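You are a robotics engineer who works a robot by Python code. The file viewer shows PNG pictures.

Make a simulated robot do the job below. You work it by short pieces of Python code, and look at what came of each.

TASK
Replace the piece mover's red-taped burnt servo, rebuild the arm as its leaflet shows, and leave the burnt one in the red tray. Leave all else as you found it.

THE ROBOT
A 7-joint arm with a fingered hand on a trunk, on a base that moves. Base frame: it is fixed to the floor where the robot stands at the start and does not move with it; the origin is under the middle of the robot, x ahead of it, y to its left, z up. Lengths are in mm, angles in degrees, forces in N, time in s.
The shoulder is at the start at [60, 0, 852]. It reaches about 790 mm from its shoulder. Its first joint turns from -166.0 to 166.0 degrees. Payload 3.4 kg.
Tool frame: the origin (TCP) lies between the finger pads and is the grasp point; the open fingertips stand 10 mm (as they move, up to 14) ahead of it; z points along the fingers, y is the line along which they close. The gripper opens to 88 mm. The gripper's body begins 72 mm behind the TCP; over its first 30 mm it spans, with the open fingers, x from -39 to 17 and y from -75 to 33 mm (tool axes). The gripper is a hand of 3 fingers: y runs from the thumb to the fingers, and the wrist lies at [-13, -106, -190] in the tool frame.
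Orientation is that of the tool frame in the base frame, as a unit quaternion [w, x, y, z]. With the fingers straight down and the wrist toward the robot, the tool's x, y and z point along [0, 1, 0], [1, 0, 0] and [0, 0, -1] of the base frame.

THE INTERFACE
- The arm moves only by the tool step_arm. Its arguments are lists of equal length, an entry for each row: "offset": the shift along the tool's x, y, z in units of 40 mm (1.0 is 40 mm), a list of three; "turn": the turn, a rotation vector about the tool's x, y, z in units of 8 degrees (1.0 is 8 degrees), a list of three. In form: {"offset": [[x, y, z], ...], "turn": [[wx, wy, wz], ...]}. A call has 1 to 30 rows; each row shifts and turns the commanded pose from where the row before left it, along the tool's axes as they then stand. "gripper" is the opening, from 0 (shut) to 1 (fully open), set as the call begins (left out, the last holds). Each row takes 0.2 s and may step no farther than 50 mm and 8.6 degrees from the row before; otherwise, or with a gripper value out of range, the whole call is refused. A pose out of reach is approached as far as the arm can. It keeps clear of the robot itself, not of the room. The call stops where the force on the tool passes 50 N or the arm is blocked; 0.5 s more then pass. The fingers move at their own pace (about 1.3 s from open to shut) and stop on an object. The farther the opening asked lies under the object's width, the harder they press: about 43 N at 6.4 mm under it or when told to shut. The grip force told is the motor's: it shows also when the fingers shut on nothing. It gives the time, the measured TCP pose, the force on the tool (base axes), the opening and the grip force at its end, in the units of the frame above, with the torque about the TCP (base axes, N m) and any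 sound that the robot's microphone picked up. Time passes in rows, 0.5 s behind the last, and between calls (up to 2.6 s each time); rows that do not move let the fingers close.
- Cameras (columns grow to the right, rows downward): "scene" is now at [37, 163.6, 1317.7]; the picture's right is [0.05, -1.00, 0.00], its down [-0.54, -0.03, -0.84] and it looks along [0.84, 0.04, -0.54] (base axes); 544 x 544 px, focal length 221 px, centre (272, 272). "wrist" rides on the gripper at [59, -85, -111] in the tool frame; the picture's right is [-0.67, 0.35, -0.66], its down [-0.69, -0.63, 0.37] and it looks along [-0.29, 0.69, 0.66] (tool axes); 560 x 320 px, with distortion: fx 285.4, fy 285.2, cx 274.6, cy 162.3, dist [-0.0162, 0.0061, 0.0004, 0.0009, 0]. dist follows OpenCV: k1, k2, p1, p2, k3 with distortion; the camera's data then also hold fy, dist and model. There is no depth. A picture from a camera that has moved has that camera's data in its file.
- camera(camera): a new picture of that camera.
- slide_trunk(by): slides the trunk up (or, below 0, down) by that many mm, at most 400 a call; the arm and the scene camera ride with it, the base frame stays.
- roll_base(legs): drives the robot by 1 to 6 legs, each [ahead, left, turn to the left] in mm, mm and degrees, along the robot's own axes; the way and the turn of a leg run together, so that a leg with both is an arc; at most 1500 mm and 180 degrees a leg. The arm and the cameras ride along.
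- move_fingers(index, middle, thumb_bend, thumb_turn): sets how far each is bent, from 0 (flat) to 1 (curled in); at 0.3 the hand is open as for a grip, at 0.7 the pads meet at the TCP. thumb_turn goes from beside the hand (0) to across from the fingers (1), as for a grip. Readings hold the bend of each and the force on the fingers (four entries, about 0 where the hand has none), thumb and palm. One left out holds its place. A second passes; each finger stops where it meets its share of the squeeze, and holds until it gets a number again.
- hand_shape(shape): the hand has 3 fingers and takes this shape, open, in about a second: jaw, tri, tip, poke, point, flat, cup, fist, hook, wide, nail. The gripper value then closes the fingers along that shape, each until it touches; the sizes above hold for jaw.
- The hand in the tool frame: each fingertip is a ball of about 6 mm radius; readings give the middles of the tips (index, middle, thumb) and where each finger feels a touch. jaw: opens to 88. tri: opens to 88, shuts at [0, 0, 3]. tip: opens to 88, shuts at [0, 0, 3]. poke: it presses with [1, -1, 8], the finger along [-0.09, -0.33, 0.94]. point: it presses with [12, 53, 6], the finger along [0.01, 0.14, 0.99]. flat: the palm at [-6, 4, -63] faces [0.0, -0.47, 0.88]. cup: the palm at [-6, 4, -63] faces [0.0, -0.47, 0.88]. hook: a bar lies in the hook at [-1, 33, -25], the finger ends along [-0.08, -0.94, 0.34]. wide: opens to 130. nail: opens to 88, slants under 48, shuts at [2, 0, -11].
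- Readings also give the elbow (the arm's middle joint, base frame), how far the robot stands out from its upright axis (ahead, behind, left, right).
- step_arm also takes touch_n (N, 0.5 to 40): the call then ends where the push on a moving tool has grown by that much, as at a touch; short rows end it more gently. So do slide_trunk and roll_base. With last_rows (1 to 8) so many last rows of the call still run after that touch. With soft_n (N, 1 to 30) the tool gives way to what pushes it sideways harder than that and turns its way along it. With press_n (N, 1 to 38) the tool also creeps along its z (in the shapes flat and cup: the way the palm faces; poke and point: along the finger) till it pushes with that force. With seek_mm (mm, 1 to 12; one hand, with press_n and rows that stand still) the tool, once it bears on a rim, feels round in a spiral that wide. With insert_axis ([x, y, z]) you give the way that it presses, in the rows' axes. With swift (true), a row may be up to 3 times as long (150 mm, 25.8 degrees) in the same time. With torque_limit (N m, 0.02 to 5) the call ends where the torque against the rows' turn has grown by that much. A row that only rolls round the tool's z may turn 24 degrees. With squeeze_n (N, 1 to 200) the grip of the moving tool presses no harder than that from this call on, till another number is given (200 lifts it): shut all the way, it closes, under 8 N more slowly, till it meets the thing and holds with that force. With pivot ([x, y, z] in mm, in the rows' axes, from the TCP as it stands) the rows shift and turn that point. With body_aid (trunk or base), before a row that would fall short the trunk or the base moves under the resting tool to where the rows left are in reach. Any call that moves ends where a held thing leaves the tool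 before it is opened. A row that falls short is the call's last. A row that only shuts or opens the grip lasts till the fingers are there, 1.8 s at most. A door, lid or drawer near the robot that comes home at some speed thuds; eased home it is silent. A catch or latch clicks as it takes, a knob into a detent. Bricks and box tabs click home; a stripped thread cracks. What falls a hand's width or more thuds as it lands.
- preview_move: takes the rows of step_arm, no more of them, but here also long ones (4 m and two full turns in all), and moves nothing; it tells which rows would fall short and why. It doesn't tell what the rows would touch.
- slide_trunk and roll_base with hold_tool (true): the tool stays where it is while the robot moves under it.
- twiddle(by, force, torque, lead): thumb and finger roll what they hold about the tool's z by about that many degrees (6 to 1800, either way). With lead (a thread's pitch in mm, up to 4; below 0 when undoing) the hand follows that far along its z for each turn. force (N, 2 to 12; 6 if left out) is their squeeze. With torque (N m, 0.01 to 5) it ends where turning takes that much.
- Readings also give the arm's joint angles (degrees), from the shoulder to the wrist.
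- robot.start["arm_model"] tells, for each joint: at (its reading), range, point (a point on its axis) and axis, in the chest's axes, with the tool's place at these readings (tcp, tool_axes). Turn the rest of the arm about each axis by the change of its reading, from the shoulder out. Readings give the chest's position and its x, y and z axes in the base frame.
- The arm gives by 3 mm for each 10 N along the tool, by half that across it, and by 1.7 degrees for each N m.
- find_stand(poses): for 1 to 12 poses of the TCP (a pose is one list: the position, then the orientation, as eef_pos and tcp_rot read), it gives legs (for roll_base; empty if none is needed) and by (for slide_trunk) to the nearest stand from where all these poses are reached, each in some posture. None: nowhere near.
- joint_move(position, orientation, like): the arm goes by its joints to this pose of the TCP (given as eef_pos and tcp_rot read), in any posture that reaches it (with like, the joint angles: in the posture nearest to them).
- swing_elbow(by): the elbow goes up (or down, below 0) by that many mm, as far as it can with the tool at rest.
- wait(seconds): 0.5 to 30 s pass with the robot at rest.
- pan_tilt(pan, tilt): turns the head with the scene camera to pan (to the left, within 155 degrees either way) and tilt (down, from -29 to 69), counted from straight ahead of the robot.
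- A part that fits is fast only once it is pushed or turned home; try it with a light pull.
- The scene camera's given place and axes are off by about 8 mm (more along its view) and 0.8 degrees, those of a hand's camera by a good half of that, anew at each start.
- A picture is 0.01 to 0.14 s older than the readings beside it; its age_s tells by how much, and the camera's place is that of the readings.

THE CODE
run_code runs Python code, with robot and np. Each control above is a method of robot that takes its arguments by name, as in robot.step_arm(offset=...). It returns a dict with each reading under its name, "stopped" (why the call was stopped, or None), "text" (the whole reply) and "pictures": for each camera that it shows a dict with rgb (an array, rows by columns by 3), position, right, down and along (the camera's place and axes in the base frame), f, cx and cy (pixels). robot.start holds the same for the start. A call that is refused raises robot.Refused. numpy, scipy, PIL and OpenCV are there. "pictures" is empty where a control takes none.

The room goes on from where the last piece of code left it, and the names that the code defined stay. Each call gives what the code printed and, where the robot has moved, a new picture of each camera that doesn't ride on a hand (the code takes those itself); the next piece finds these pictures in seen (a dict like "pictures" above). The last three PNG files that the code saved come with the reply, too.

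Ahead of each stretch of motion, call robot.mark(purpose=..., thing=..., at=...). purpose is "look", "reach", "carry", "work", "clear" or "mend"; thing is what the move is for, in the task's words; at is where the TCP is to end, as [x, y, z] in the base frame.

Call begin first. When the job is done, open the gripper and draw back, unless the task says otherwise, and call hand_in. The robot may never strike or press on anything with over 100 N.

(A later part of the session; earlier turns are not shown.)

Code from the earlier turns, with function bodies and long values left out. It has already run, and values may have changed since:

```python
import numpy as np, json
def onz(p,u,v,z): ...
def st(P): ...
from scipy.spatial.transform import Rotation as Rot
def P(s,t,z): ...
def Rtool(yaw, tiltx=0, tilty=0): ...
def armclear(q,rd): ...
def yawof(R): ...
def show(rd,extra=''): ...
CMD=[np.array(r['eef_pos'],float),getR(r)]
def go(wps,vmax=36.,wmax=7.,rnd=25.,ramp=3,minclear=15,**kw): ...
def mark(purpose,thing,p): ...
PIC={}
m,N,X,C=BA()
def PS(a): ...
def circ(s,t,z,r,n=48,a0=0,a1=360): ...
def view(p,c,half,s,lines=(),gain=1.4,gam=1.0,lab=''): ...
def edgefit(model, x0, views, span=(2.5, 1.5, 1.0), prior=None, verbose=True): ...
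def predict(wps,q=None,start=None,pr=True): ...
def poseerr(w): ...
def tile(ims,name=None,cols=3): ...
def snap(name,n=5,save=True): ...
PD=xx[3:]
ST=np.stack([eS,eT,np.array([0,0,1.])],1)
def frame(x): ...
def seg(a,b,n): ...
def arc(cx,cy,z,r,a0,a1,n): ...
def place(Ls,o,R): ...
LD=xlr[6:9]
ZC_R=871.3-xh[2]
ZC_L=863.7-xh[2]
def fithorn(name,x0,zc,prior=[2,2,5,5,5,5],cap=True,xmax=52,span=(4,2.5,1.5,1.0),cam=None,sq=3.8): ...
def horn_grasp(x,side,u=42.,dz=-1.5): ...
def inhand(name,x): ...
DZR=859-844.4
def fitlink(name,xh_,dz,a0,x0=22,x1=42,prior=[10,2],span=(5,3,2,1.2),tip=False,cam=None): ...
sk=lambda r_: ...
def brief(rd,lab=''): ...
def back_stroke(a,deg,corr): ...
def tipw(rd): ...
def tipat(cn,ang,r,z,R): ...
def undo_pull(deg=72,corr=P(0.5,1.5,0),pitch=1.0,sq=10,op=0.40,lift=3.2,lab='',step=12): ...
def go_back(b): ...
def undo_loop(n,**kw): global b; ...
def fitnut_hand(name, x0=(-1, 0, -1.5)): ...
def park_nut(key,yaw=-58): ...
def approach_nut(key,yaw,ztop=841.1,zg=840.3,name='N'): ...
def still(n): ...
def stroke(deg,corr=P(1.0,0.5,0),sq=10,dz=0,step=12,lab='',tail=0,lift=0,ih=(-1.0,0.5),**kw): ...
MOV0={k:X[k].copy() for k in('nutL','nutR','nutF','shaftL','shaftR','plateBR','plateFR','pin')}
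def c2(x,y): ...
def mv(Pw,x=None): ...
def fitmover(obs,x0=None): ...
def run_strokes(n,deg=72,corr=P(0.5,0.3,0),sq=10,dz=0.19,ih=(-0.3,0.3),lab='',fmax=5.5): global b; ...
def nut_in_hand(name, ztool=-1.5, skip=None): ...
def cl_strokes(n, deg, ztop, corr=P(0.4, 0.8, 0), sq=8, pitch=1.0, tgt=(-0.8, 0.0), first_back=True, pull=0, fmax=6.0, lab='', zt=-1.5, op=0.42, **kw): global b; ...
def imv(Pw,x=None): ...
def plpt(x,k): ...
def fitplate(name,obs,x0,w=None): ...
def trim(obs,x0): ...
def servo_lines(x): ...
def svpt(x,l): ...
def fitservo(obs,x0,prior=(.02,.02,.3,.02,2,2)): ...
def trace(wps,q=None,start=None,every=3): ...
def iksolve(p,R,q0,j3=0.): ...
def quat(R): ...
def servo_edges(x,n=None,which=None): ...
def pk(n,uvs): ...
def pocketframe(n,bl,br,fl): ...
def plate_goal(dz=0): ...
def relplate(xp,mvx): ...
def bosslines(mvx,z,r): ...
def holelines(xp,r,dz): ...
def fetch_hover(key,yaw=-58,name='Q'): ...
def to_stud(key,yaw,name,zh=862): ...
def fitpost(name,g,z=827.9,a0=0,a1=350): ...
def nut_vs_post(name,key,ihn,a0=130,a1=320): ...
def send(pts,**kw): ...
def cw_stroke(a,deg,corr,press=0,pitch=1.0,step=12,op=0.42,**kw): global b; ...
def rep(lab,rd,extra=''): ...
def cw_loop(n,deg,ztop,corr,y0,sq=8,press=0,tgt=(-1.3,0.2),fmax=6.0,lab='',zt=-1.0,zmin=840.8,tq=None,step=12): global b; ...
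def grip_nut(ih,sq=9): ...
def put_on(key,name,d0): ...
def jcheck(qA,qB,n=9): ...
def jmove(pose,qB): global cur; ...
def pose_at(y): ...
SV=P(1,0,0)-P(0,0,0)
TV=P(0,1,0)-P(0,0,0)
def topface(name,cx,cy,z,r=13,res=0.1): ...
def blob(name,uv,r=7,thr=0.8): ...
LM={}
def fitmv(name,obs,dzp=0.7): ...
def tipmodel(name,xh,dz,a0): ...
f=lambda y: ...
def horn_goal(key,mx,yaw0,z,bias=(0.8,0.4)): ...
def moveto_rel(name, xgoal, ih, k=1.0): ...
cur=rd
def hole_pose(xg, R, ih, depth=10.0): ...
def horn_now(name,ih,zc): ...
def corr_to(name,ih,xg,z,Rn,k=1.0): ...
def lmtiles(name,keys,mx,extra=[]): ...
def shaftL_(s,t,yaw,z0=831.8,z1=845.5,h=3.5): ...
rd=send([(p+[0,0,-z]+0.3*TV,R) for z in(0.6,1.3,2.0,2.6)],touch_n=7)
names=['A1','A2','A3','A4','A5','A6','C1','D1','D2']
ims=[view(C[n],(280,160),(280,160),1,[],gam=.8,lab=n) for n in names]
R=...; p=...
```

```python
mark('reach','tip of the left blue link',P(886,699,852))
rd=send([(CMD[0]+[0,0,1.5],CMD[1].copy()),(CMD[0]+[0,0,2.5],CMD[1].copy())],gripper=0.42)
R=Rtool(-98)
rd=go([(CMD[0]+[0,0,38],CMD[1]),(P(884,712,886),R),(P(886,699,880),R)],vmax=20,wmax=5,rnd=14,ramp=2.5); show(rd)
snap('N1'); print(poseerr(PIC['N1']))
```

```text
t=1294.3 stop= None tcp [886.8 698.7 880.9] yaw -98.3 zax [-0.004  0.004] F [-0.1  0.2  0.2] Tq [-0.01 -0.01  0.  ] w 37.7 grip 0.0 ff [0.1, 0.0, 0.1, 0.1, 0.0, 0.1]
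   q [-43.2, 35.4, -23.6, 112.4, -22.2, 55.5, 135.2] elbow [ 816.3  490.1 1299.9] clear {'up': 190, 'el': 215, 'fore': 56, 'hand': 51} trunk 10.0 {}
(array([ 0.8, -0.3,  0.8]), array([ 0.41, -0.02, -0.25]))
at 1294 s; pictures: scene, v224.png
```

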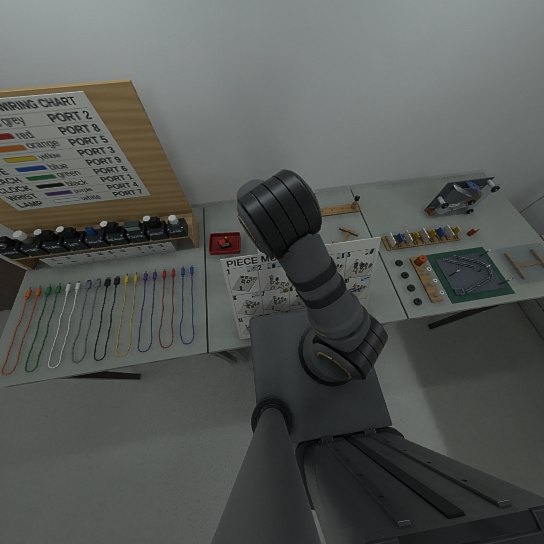

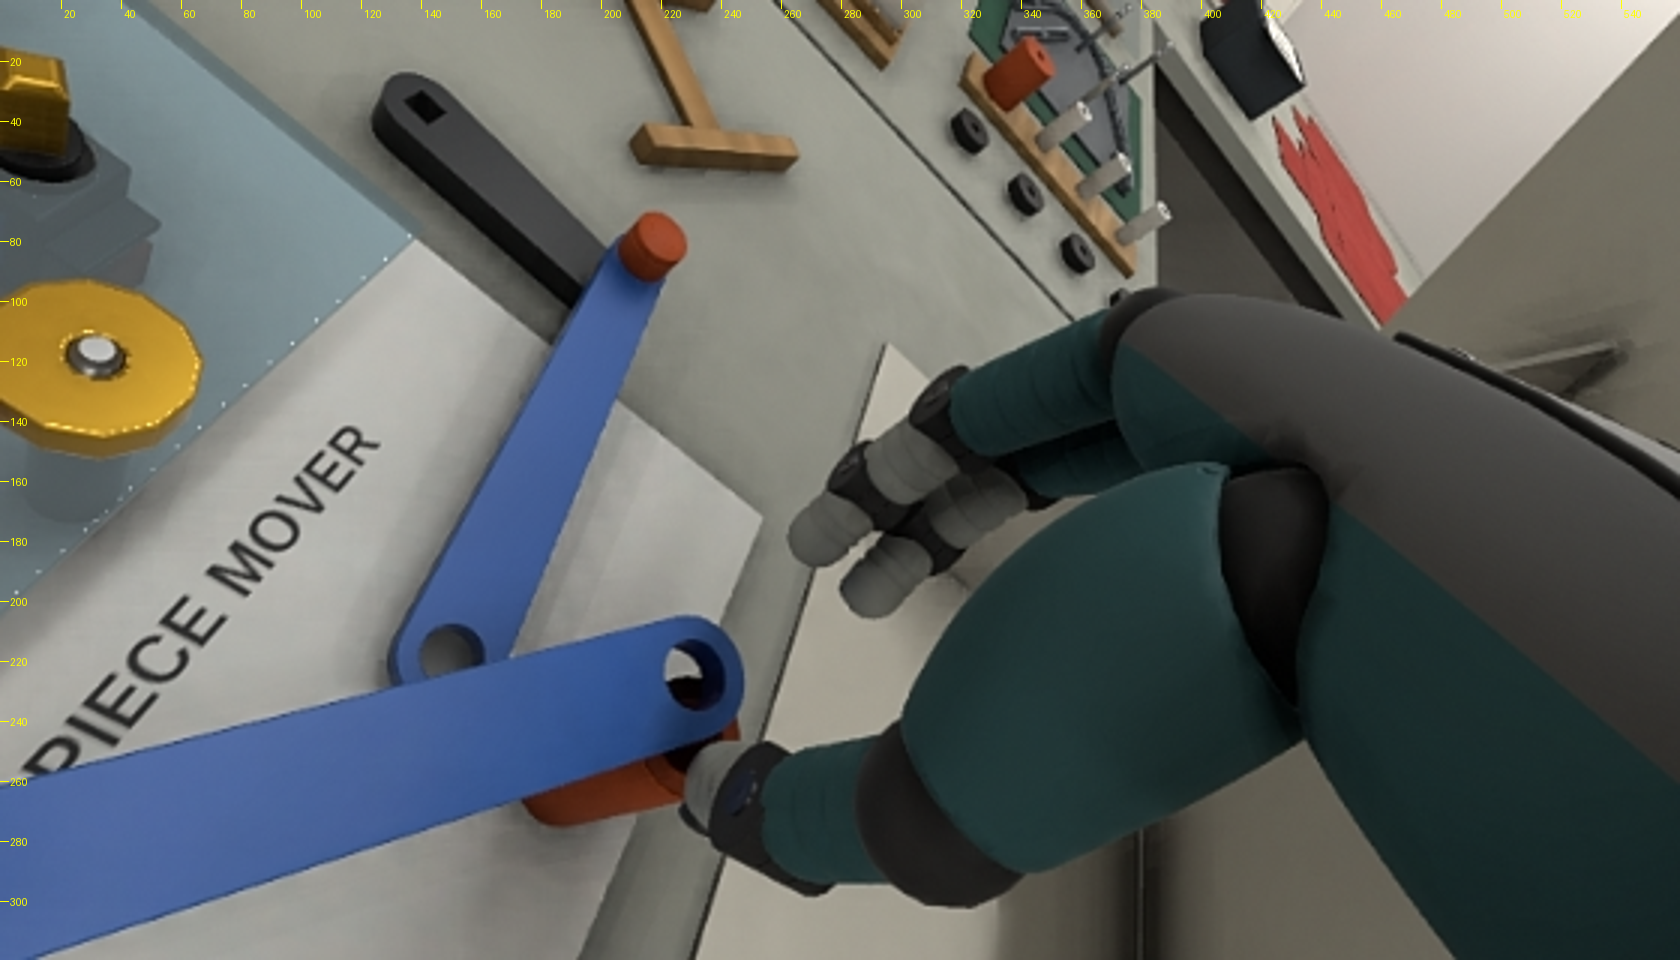

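```python
LM['plateFR']=MOV0['plateFR']
c=C['N1']; mx=fitmv('N1',[('nutF',(32.6,116.6)),('plateFR',(254.3,172.3))],dzp=0.3)
post=st(mv(P(882.1,689,844),mx[:3])); print('post',post)
def tipL(y,ang,x0=-45):
    o=P(y[0],y[1],y[2]); R=ST@Rot.from_euler('z',ang,degrees=True).as_matrix(); w=lambda x:LD[1]+(LD[1]-LD[0])*x/124.5
    return place([arc(0,0,0,6.6,0,345,24),arc(0,0,0,LD[1],-90,90,16),seg((x0,w(x0),0),(-3,w(-3),0),12),seg((x0,-w(x0),0),(-3,-w(-3),0),12)],o,R)
g=st(onz(c,231.8,224.5,852))
y=edgefit(lambda y,n:tipL(y,y[3]),np.r_[g,-46],{'N1':c},prior=[3,3,1.5,5])
tile([view(c,(215,240),(50,42),10,tipL(y,y[3])+[circ(post[0],post[1],844.3,11),circ(post[0],post[1],844.3,6.6),circ(post[0],post[1],789.6,11)],gam=.6),view(c,(215,240),(35,42),10,[],gam=.5)],cols=2)
xR=np.array([1022.4,816.3,792.9,-94,3.6,-0.8]); xR,Ls=fithorn('N1',xR,ZC_R,prior=[3,3,.5,5,3,1],cap=True,xmax=50)
lkR,Ll=fitlink('N1',xR,DZR,[-76,8],x0=20,x1=110,prior=[10,5],tip=True)
tile([view(c,(180,130),(80,115),4,Ls+Ll,gam=.7)])
```

```text
mv [ 1.51  4.54 -0.91  0.07] [ 0.   0.  -0.2  0.   0.1]
post [881.3 693.6 844. ]
fit [887.95 701.73 852.58 -46.39] n 67 med 0.11
fit [1019.3   816.38  793.3   -95.12    2.8    -0.83] n 120 med 0.11
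fit [-77.66   1.9 ] n 71 med 0.23
link tip [889.2 731.2 799.2]
at 1294 s; pictures: v225.png, v226.png
```

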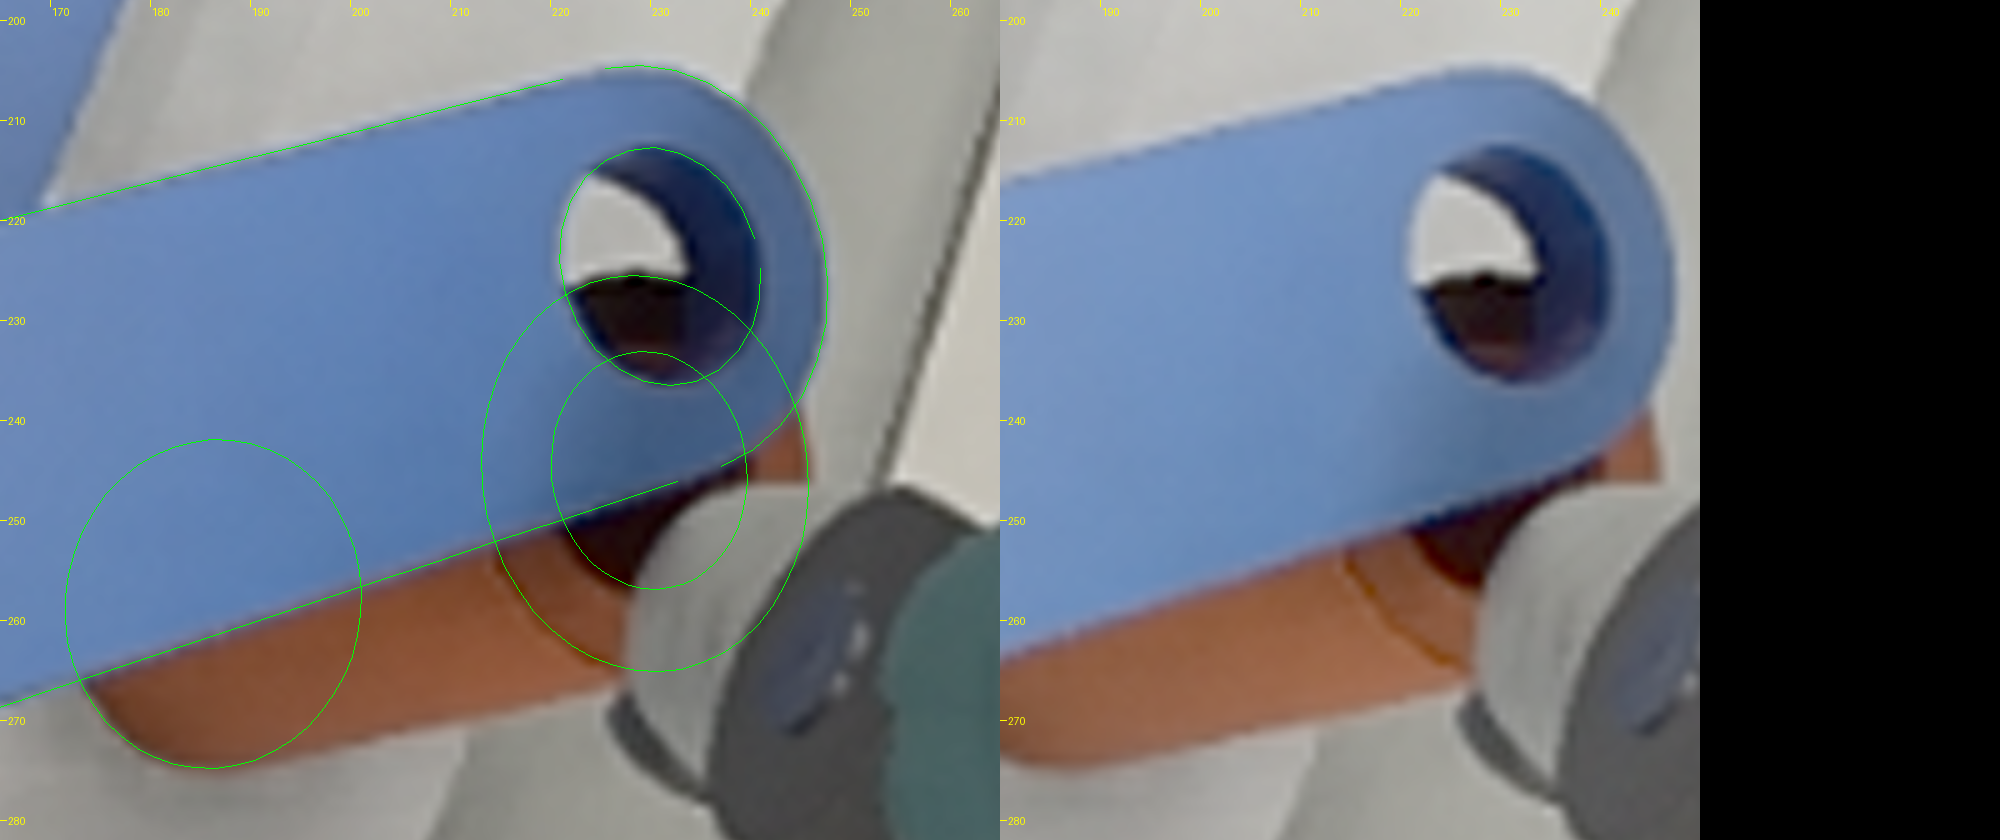

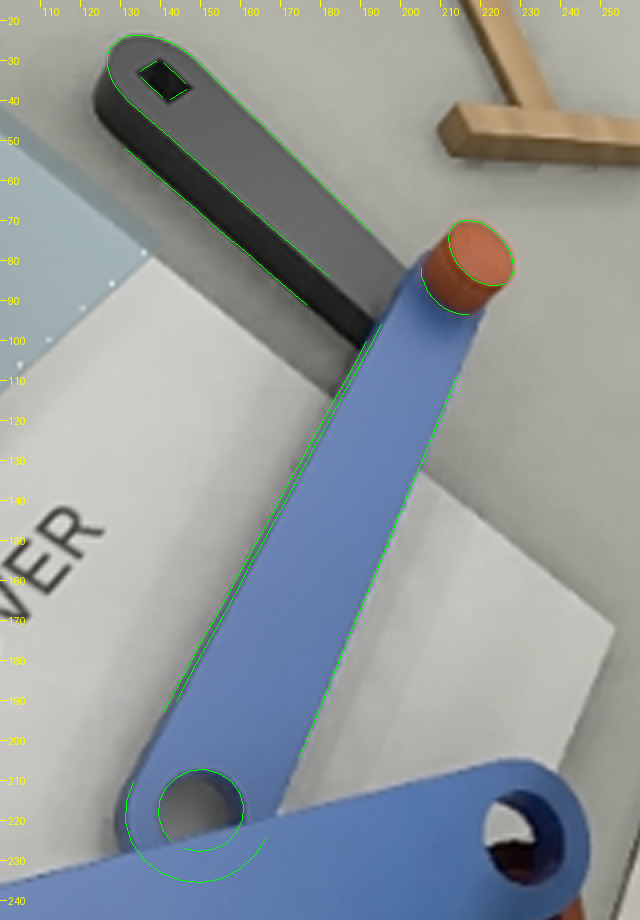

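```python
postL=P(881.5,693.3,844.3); tipLk=P(y[0]+0.3,y[1]-0.3,852)
aL=np.radians(-46.4); eL=-(np.cos(aL)*SV+np.sin(aL)*TV); nL=-np.sin(aL)*SV+np.cos(aL)*TV; print(st(eL*100),st(nL*100))
R=Rtool(-98); mid=np.array([-9,43.,3])
ball=tipLk+6*eL+21*nL; ball[2]=849.6; p=ball-R@mid; print(st(p))
e=C['N1']['tp']-PIC['N1']['cmd'][0]
predict([(p,R),(p-14*nL,R)])
rd=go([(p*[1,1,0]+[0,0,874],R),(p-e*0.5,R)],vmax=9,ramp=2,rnd=6,gripper=0.8,touch_n=3); show(rd); print(rd['fingertips'])
snap('N2'); print(poseerr(PIC['N2']))
```

```text
[-69.   72.4  -0. ] [72.4 69.   0. ]
[858.  735.2 852.6]
pred q [-43.  46. -20. 100. -19.  59. 136.] elbow [ 788.4  514.4 1265.7] end {'up': 181, 'el': 174, 'fore': 60, 'hand': 75} worst {'up': 180, 'el': 172, 'fore': 57, 'hand': 55} err 0.0
 t=1297.5 stop= None tcp [859.  734.7 852.6] yaw -98.1 zax [-0.002  0.001] F [-0.2 -0.5  0.4] Tq [-0.01 -0.01 -0.02] w 69.1 grip 0.1 ff [0.0, 0.0, 0.1, 0.0, 0.0, 0.0]
   q [-41.2, 46.3, -20.9, 99.0, -18.8, 58.4, 134.2] elbow [ 792.3  519.1 1266.1] clear {'up': 179, 'el': 170, 'fore': 65, 'hand': 84} trunk 10.0 {}
[[5.0, 40.7, 3.6], [-9.1, 40.5, 2.4], [0.7, -41.5, 1.6]]
(array([ 1.8, -0.9,  0.6]), array([ 0.07, -0.05, -0.02]))
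at 1298 s; pictures: scene, v227.png
```

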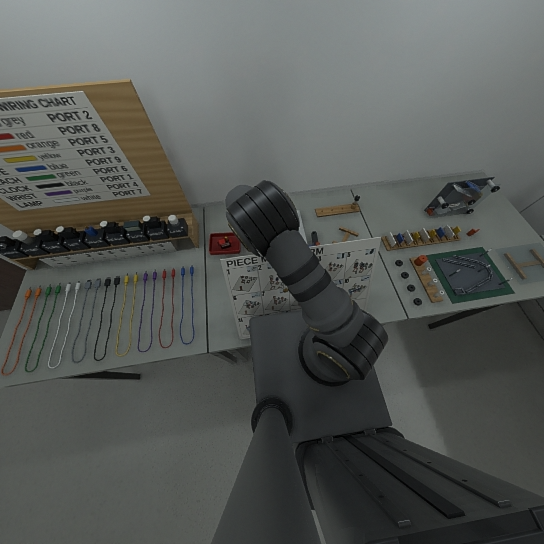

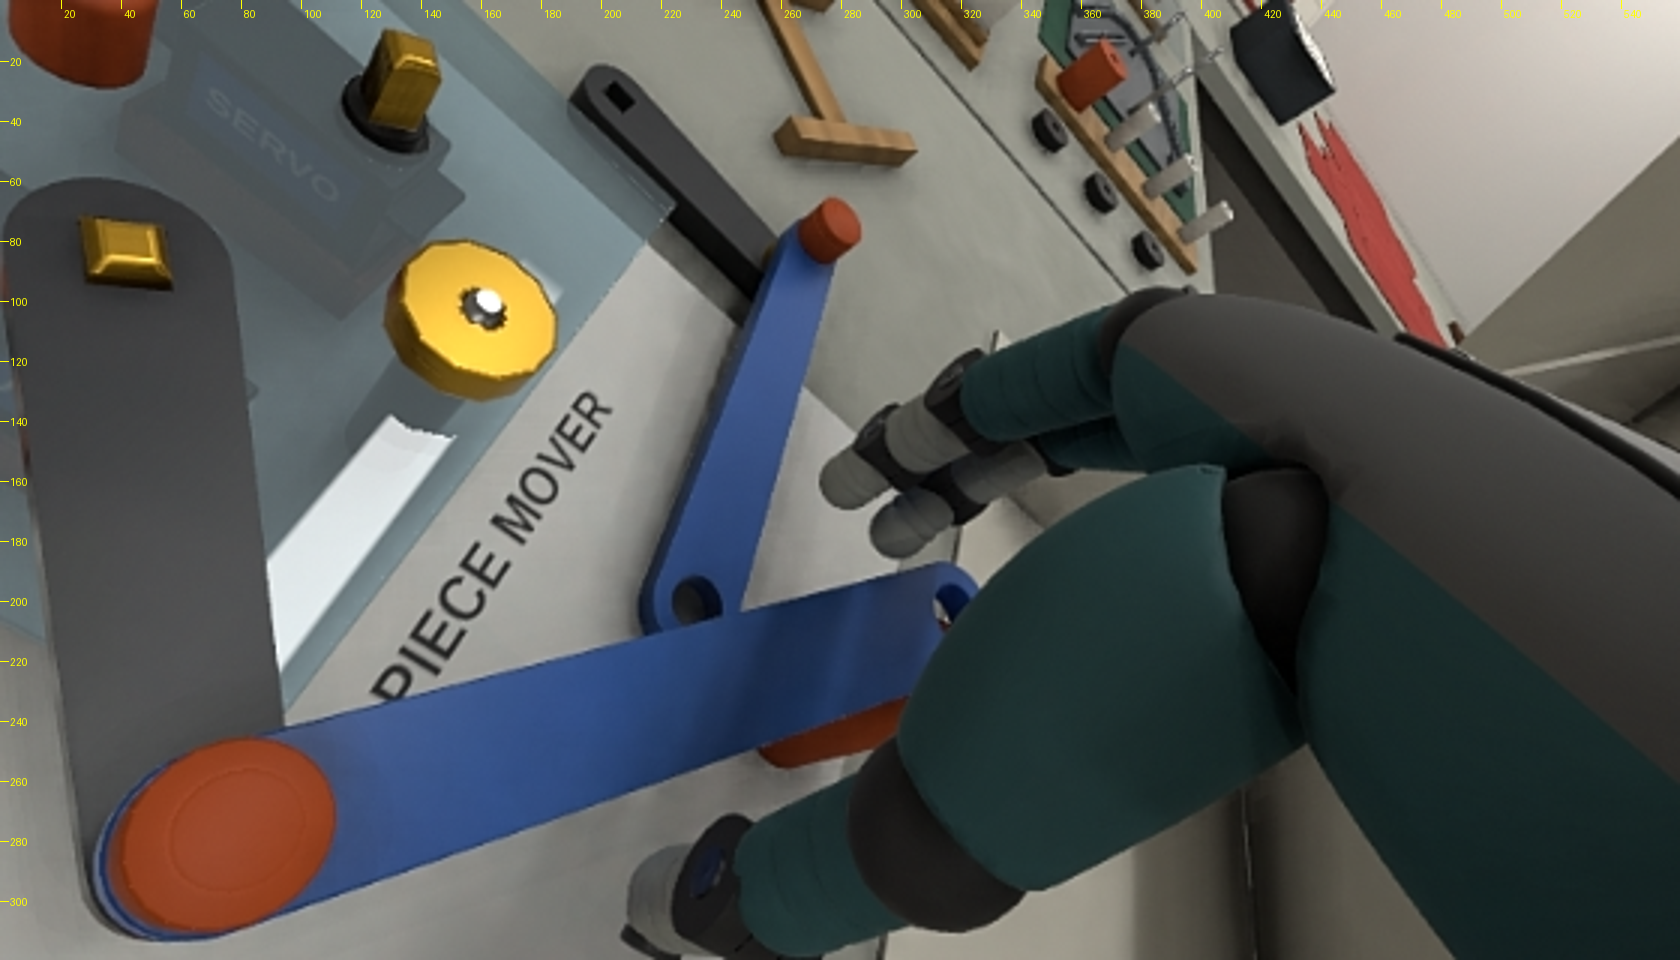

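```python
def linkfitL(name,uvs,y0,x0=-100,x1=-22):
    c=C[name]; m_=fitmv(name,uvs,dzp=0.4); po=mv(P(882.3,688.7,844.3),m_[:3]); el=mv(P(803.2,784.7,852),m_[:3])
    def md(y,n):
        R=ST@Rot.from_euler('z',y[1],degrees=True).as_matrix(); o=po*[1,1,0]+[0,0,852.2+m_[3]]+R[:,1]*y[0]; w=lambda x:LD[1]+(LD[1]-LD[0])*x/124.5
        return place([seg((x0,w(x0),0),(x1,w(x1),0),20),seg((x0,-w(x0),0),(x1,-w(x1),0),20)],o,R)
    y=edgefit(md,np.array(y0,float),{name:c},prior=[5,5],span=(5,3,2,1.2)); ps=st(po)
    print('link off the post by %.1f, angle %.1f'%tuple(y)); return y,md(y,name)+[circ(ps[0],ps[1],789.6,11.3),circ(ps[0],ps[1],844.3,11.3)],m_,po
y2,Ls,m2,po=linkfitL('N2',[('nutF',(163.3,100.7)),('shaftL',(40.5,80.0)),('shaftR',(138.7,15.3))],[10,-46.4])
c=C['N2']; ball=c['tp']+c['tR']@np.array(cur['fingertips'][1]); print('ball rel',(ball-po)@nL,(ball-po)@eL,ball[2])
tile([view(c,(230,230),(110,60),6,Ls,gam=.7)])
```

```text
mv [ 1.    3.88 -0.43  0.92] [-0.3  0.9  0.7 -0.9 -1.   0.4  0.9]
fit [ 10.66 -46.69] n 41 med 0.21
link off the post by 10.7, angle -46.7
ball rel 30.341880559097095 8.616228442986396 850.3561740184937
at 1298 s; pictures: v228.png
```

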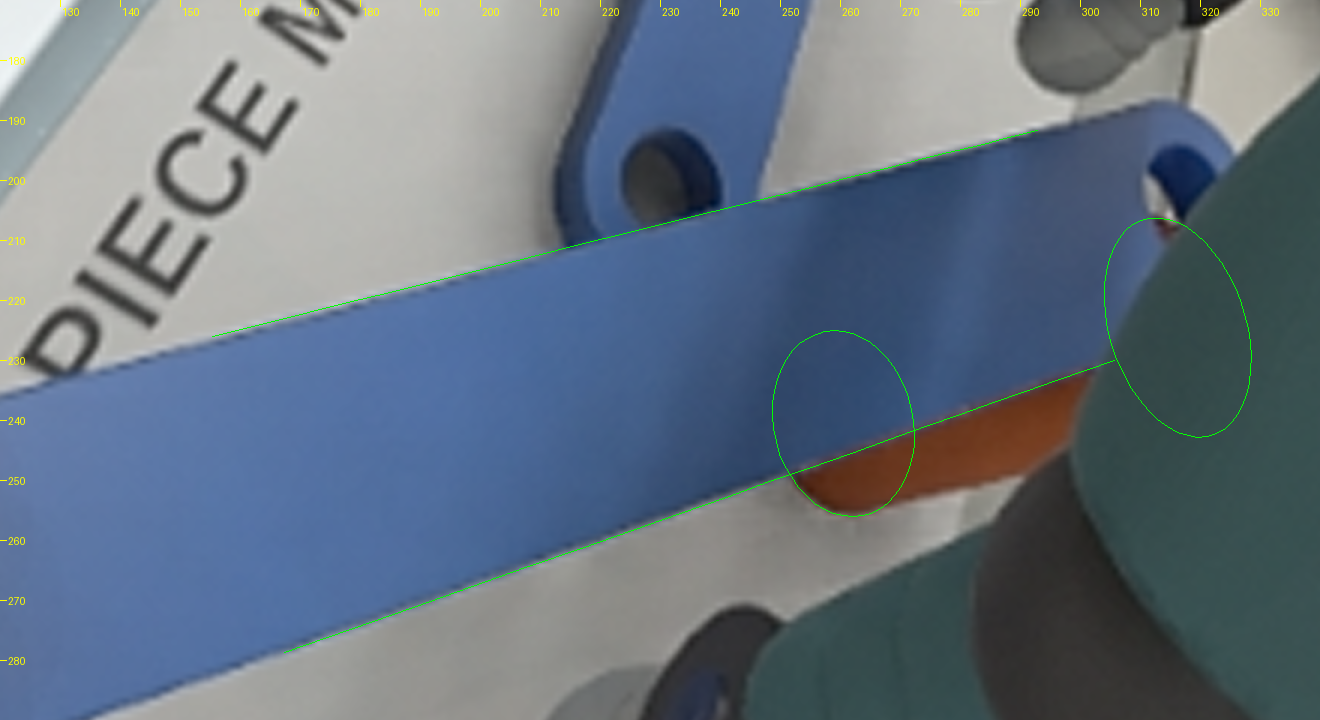

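```python
mark('work','left blue link',CMD[0]-13*nL)
p=CMD[0].copy(); R=CMD[1].copy()
rd=go([(p-11.8*nL-0.8*eL,R)],vmax=2.5,ramp=1.5,touch_n=3); brief(rd)
snap('N3',save=False); c=C['N3']
tile(lmtiles('N3',('nutF','shaftL','shaftR'),m2)+[view(c,(230,230),(110,60),3,[],gam=.7)],cols=2)
```

```text
t=1299.3 None [848.9 725.9 854.2] yaw -98 F [ 0.9  0.5 -0.2] Tz 0.02 w 69.2 tips [[5.0, 41.0, 4.0], [-9.0, 40.0, 2.0], [1.0, -42.0, 2.0]] q [-43.0, 46.0, -21.0, 100.0, -19.0, 59.0, 136.0]
at 1299 s; pictures: scene, v229.png
```

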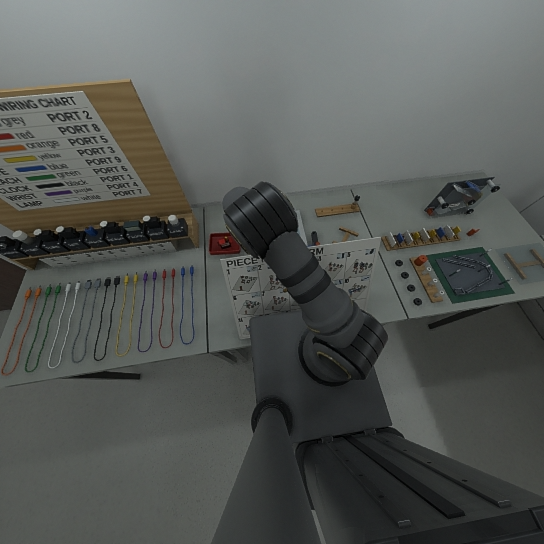

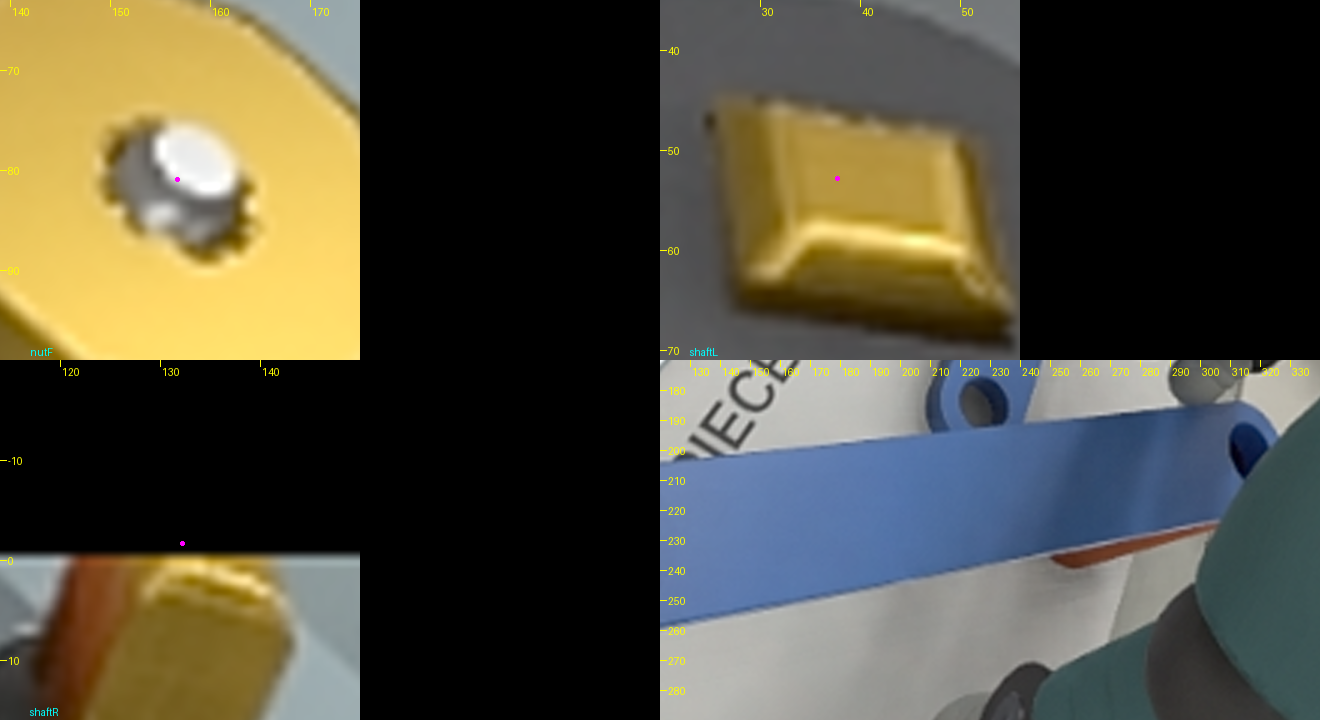

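```python
y3,Ls,m3,po3=linkfitL('N3',[('nutF',(158.5,78.8)),('shaftL',(40.6,52.3))],[2,-50.3])
def postedge(name,po,side=-1):
    c=C[name]; ps=st(po); d=st(c['position'])[:2]-ps[:2]; az=np.degrees(np.arctan2(d[1],d[0]))
    def md(y,n):
        s,t=ps[0]+y[0]*0.75,ps[1]+y[0]*0.66; a=np.radians(az+85); q=np.array([s+11.3*np.cos(a),t+11.3*np.sin(a)])
        return [PS([[q[0],q[1],z] for z in np.linspace(792,828,16)])]
    y=edgefit(md,np.zeros(1),{name:c},prior=[3],span=(2,1.5,1)); return y,md(y,name)
yp,Lp=postedge('N3',po3); yp2,_=postedge('N2',po); print('link vs post',y3[0]-yp[0],y2[0]-yp2[0])
tile([view(C['N3'],(260,215),(75,45),9,Ls+Lp,gam=.7)])
```

```text
mv [1.84 4.06 0.72 0.22] [-0.3  0.1  0.2 -0.   0.2]
fit [ -4.06 -53.52] n 19 med 0.44
link off the post by -4.1, angle -53.5
fit [-0.64] n 14 med 0.45
fit [0.47] n 14 med 0.05
link vs post -3.416299398458305 10.195504961868599
at 1299 s; pictures: v230.png
```

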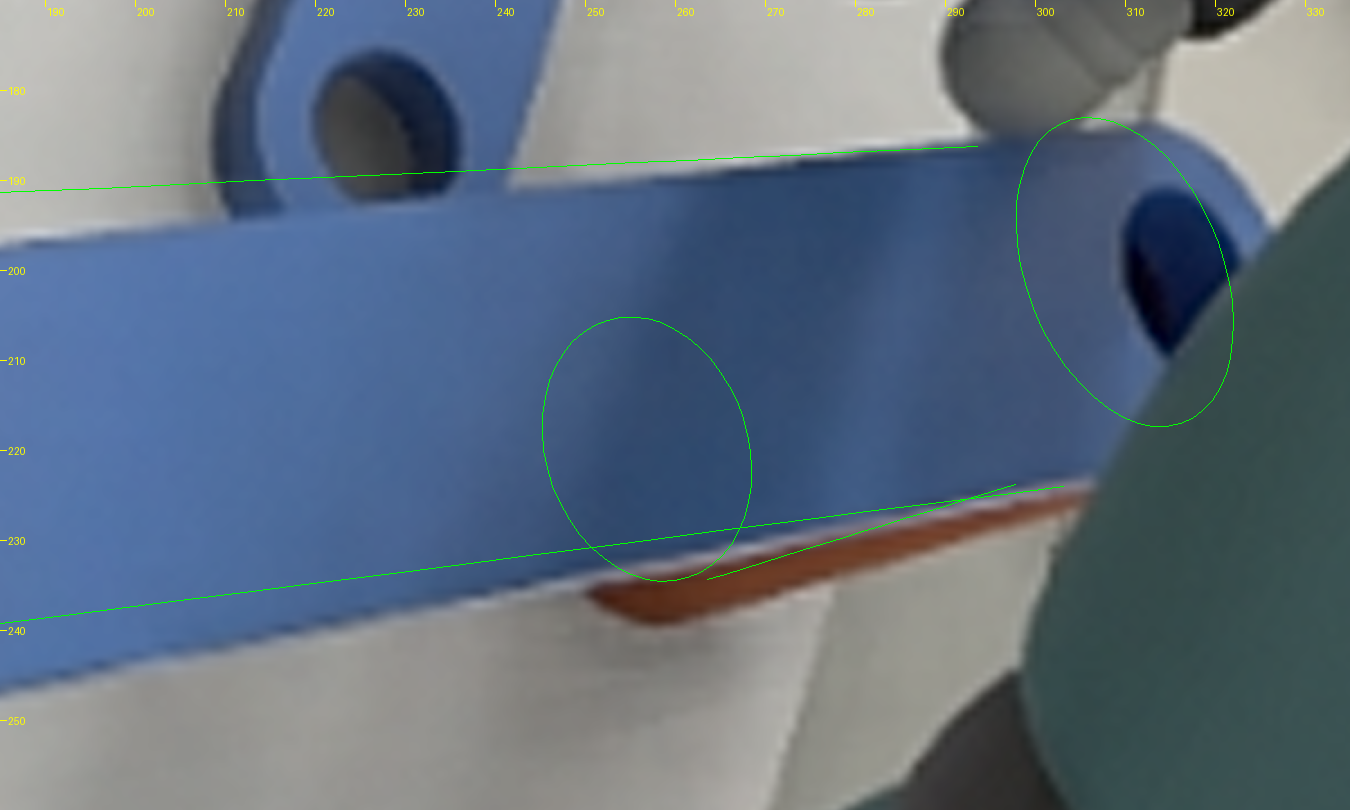

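```python
c=C['N3']; po3=mv(P(882.3,688.7,844.3),np.array([1.5,4.3,-0.85]))
a1,a2=onz(c,185,197.2,852.2),onz(c,290,185.7,852.2); b1,b2=onz(c,185,246.3,852.2),onz(c,305,222.8,852.2)
print(st(a1),st(a2),st(b1),st(b2))
yp,Lp=postedge('N3',po3); pc=po3+yp[0]*(0.75*SV+0.66*TV)
def off(a,b,q):
    d=(b-a)*[1,1,0]; d/=np.linalg.norm(d); return np.cross(d,(q-a)*[1,1,0])[2]
print('post',st(pc),'post from upper edge',off(a1,a2,pc),'from lower edge',off(b1,b2,pc),'hole',st(onz(c,316.2,200.7,852.2)))
ps=st(pc); tile([view(c,(270,215),(65,45),9,Lp+[circ(ps[0],ps[1],789.6,11.3),circ(ps[0],ps[1],852.2,11.3),circ(ps[0],ps[1],852.2,6.6)],gam=.7)])
```

```text
[835.6 766.2 852.2] [877.2 717.  852.2] [818.5 756.9 852.2] [862.5 700.3 852.2]
fit [-0.19] n 17 med 0.09
post [881.5 692.9 844.3] post from upper edge -12.228746925576335 from lower edge 10.453398912400486 hole [881.2 695.2 852.2]
at 1299 s; pictures: v231.png
```

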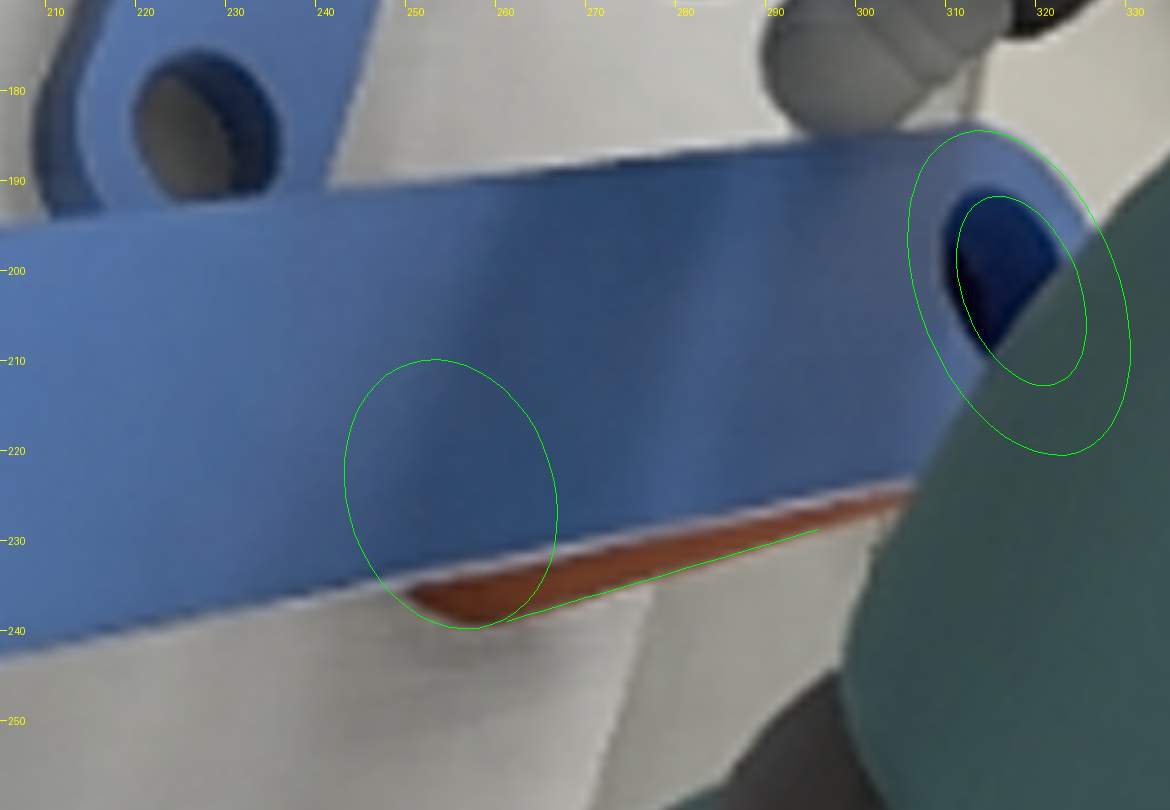

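```python
rd=send([(CMD[0]-0.8*nL-0.6*eL,CMD[1].copy())]); brief(rd)
snap('N4',save=False); c=C['N4']
yp,Lp=postedge('N4',po3); pc=po3+yp[0]*(0.75*SV+0.66*TV); ps=st(pc)
xh=np.array([854.6,839.3,844.3,-136.4,0,0]); xh,Lh=fithorn('N2',xh,ZC_L,prior=[2,2,.5,3,1,1],cap=True,xmax=52)
o,Rh=frame(xh); elb=o+Rh@[70,0,7.7]; print('elbow',st(elb),'to post',np.linalg.norm((elb-po)[:2]))
tile([view(c,(270,215),(65,45),7,Lp+[circ(ps[0],ps[1],789.6,11.3),circ(ps[0],ps[1],852.2,11.3),circ(ps[0],ps[1],852.2,6.6)],gam=.7),view(C['N2'],(75,185),(75,135),3,Lh,gam=.7)],cols=2)
```

```text
t=1300.0 None [847.7 726.2 853.9] yaw -98 F [ 0.6 -0.  -0.1] Tz -0.02 w 69.2 tips [[5.0, 41.0, 4.0], [-9.0, 40.0, 2.0], [1.0, -42.0, 2.0]] q [-43.0, 46.0, -21.0, 100.0, -19.0, 59.0, 136.0]
fit [-0.08] n 15 med 0.06
fit [ 854.73  838.65  843.89 -138.08    0.71   -0.57] n 83 med 0.18
elbow [802.6 792.  852.3] to post 127.350695343897
at 1300 s; pictures: scene, v232.png
```

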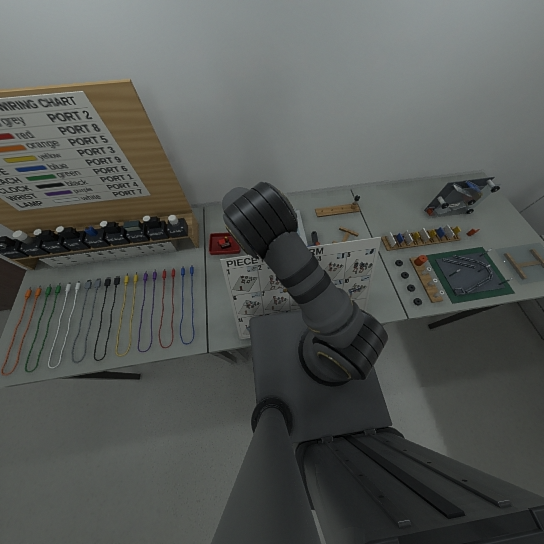

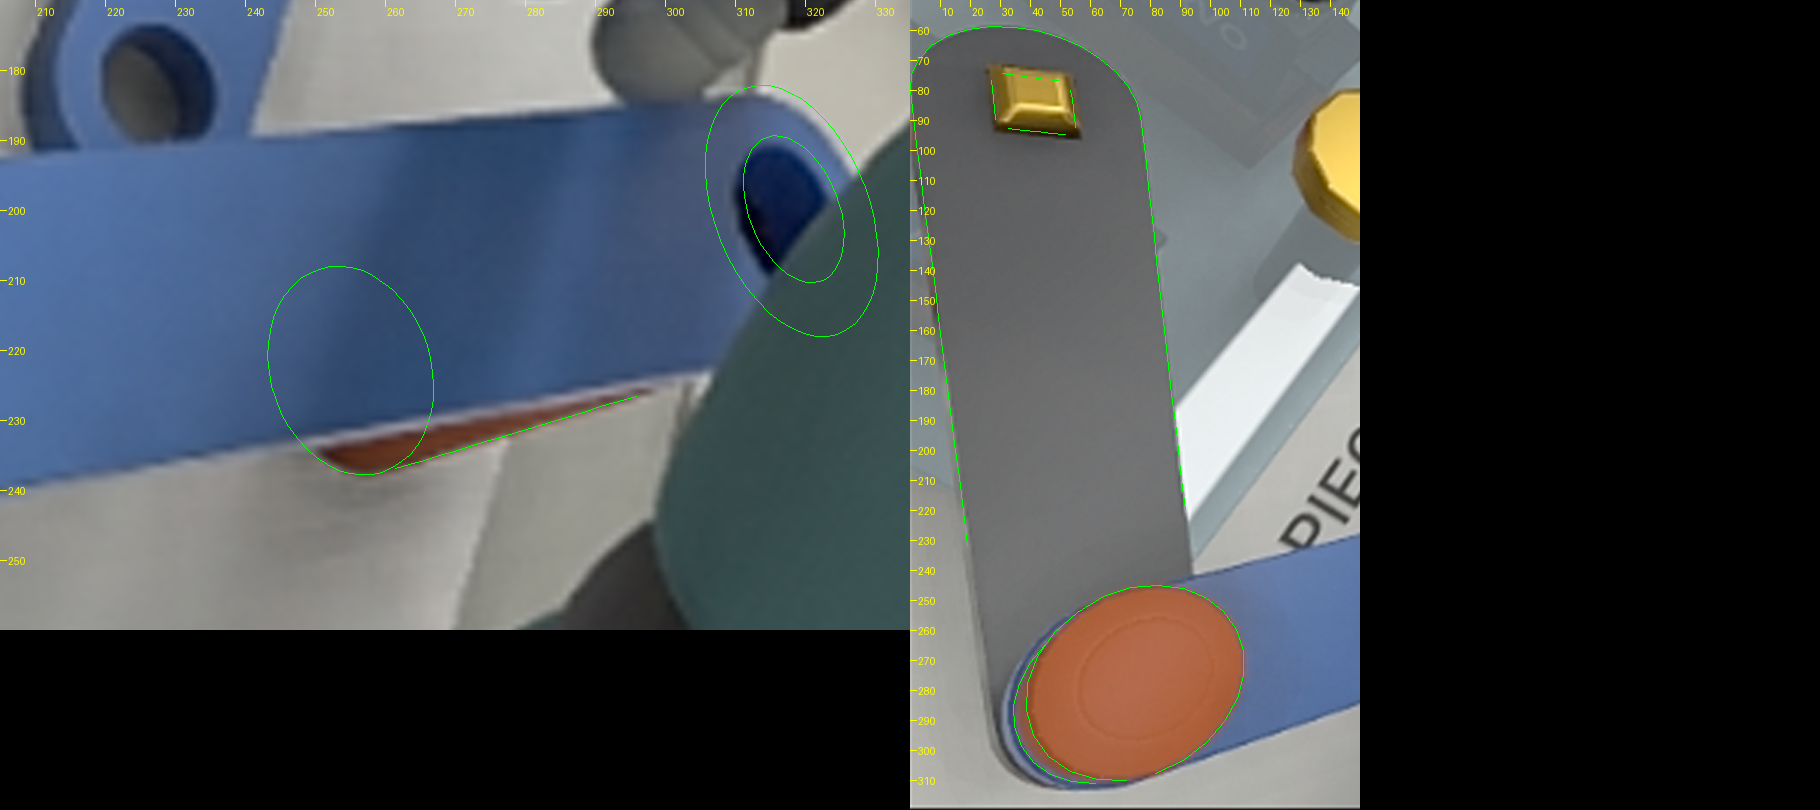

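```python
MV=np.array([1.5,4.3,-0.85])
gR=horn_grasp(xR*[1,1,1,1,0,0],'R',43,-1.3); shR=st(mv(LM['shaftR'])); xgR=np.array([shR[0]-0.3,shR[1]-0.15,844.3,-45.3+MV[2],0,0]); sR=horn_grasp(xgR,'R',43,-2.5)
print(st(gR[0]),yawof(gR[1]),st(sR[0]),yawof(sR[1]))
q1=trace([(CMD[0]+[0,0,36],CMD[1]),(gR[0]+[0,0,95],gR[1]),gR],every=5)
q2=trace([(gR[0]+[0,0,95],gR[1]),(sR[0]+[0,0,42],sR[1]),sR],q1,gR,every=2)
for j3 in(-30,-15,0,10,20):
    q=iksolve(*sR,np.array([-20,40,j3,117,-70,15,110.]),j3); print(j3,q.round(0),armclear(q,cur))
```

```text
[1015.5  773.6  792. ] -95.12205555894549 [943.8 807.1 841.8] -46.15
    [849.4 725.6 855.7] -98 [-43.  45. -21. 100. -19.  59. 135.] 61
    [882.1 735.  888. ] -97 [-40.  40. -23. 103. -21.  60. 131.] 83
    [953.6 755.7 887.4] -96 [-32.  40. -26. 103. -24.  53. 123.] 97
    [1012.7  772.8  874. ] -95 [-25.  44. -27. 100. -25.  47. 116.] 101
    [1015.5  773.6  803.9] -95 [-23.  56. -25.  96. -24.  41. 121.] 73
   end [-23.  58. -25.  95. -24.  40. 121.] {'up': 138, 'el': 113, 'fore': 69, 'hand': 129}
    [1015.5  773.6  795.5] -95 [-23.  57. -25.  95. -24.  40. 121.] 70
    [1015.5  773.6  817.5] -95 [-23.  54. -26.  97. -24.  42. 120.] 78
    [1015.5  773.6  847.4] -95 [-24.  49. -27.  99. -24.  45. 118.] 89
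    [1014.3  774.1  874.3] -95 [-24.  44. -27. 100. -25.  47. 116.] 101
    [1007.3  777.4  886.1] -90 [-26.  41. -27. 102. -27.  46. 114.] 103
    [995.8 782.8 886.1] -82 [-27.  40. -27. 105. -31.  41. 111.] 98
    [984.1 788.2 885.6] -74 [-29.  39. -27. 107. -35.  36. 109.] 92
    [972.4 793.7 885.1] -66 [-30.  38. -27. 109. -38.  32. 106.] 87
    [960.7 799.2 884.6] -58 [-31.  37. -28. 110. -42.  27. 104.] 83
    [949.8 804.3 882.2] -50 [-32.  37. -28. 112. -46.  22. 102.] 77
    [944.3 806.9 866.1] -46 [-33.  40. -29. 112. -48.  17. 103.] 68
    [943.8 807.1 845.3] -46 [-34.  44. -31. 111. -49.  14. 107.] 60
   end [-35.  45. -31. 111. -49.  14. 107.] {'up': 177, 'el': 173, 'fore': 58, 'hand': 73}
-30 [-34.  45. -30. 111. -51.  14. 109.] {'up': 177, 'el': 174, 'fore': 59, 'hand': 73}
-15 [-21.  41. -15. 111. -71.  22. 122.] {'up': 178, 'el': 182, 'fore': 61, 'hand': 73}
0 [ -7.  40.   0. 111. -81.  29. 126.] {'up': 177, 'el': 184, 'fore': 63, 'hand': 73}
10 [  2.  40.  10. 111. -86.  34. 127.] {'up': 176, 'el': 183, 'fore': 63, 'hand': 73}
20 [ 11.  42.  20. 111. -91.  39. 127.] {'up': 174, 'el': 178, 'fore': 63, 'hand': 73}
at 1300 s; pictures: none, as the robot has not moved
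```

```python
mark('reach','right horn with its link',gR[0])
rd=go([(CMD[0]+3*nL+[0,0,4],CMD[1]),(CMD[0]+5*nL+[0,0,26],CMD[1])],vmax=9,ramp=1.5,rnd=3)
rd=go([(CMD[0]+[0,0,10]+20*SV,CMD[1]),(gR[0]+[0,0,92]-25*SV,gR[1]),(gR[0]+[0,0,60],gR[1]),(gR[0]+[0,0,24],gR[1])],vmax=26,ramp=2.5,rnd=18,gripper=0.40); show(rd)
snap('O1'); x,Ls=fithorn('O1',xR.copy(),ZC_R,prior=[3,3,.3,5,3,1],cap=False,xmax=45); ih=inhand('O1',x); print(ih[0].round(1),poseerr(PIC['O1']))
tile([view(C['O1'],(240,220),(120,100),5,Ls,gam=.7)])
```

```text
t=1304.4 stop= None tcp [1015.2  772.9  815.7] yaw -95.0 zax [-0.002  0.001] F [-0.6 -0.1  0. ] Tq [0.02 0.01 0.01] w 35.8 grip 0.1 ff [0.1, 0.0, 0.0, 0.0, 0.0, 0.0]
   q [-23.7, 55.3, -26.4, 96.7, -22.8, 40.8, 119.6] elbow [ 844.7  571.  1237.1] clear {'up': 153, 'el': 134, 'fore': 78, 'hand': 121} trunk 2.0 {}
fit [1019.72  816.13  793.49  -95.13    3.58   -0.32] n 85 med 0.1
[43.   0.9 22.5] (array([-0.3, -0.2, -0.1]), array([0.16, 0.02, 0.18]))
at 1304 s; pictures: scene, v233.png, v234.png
```

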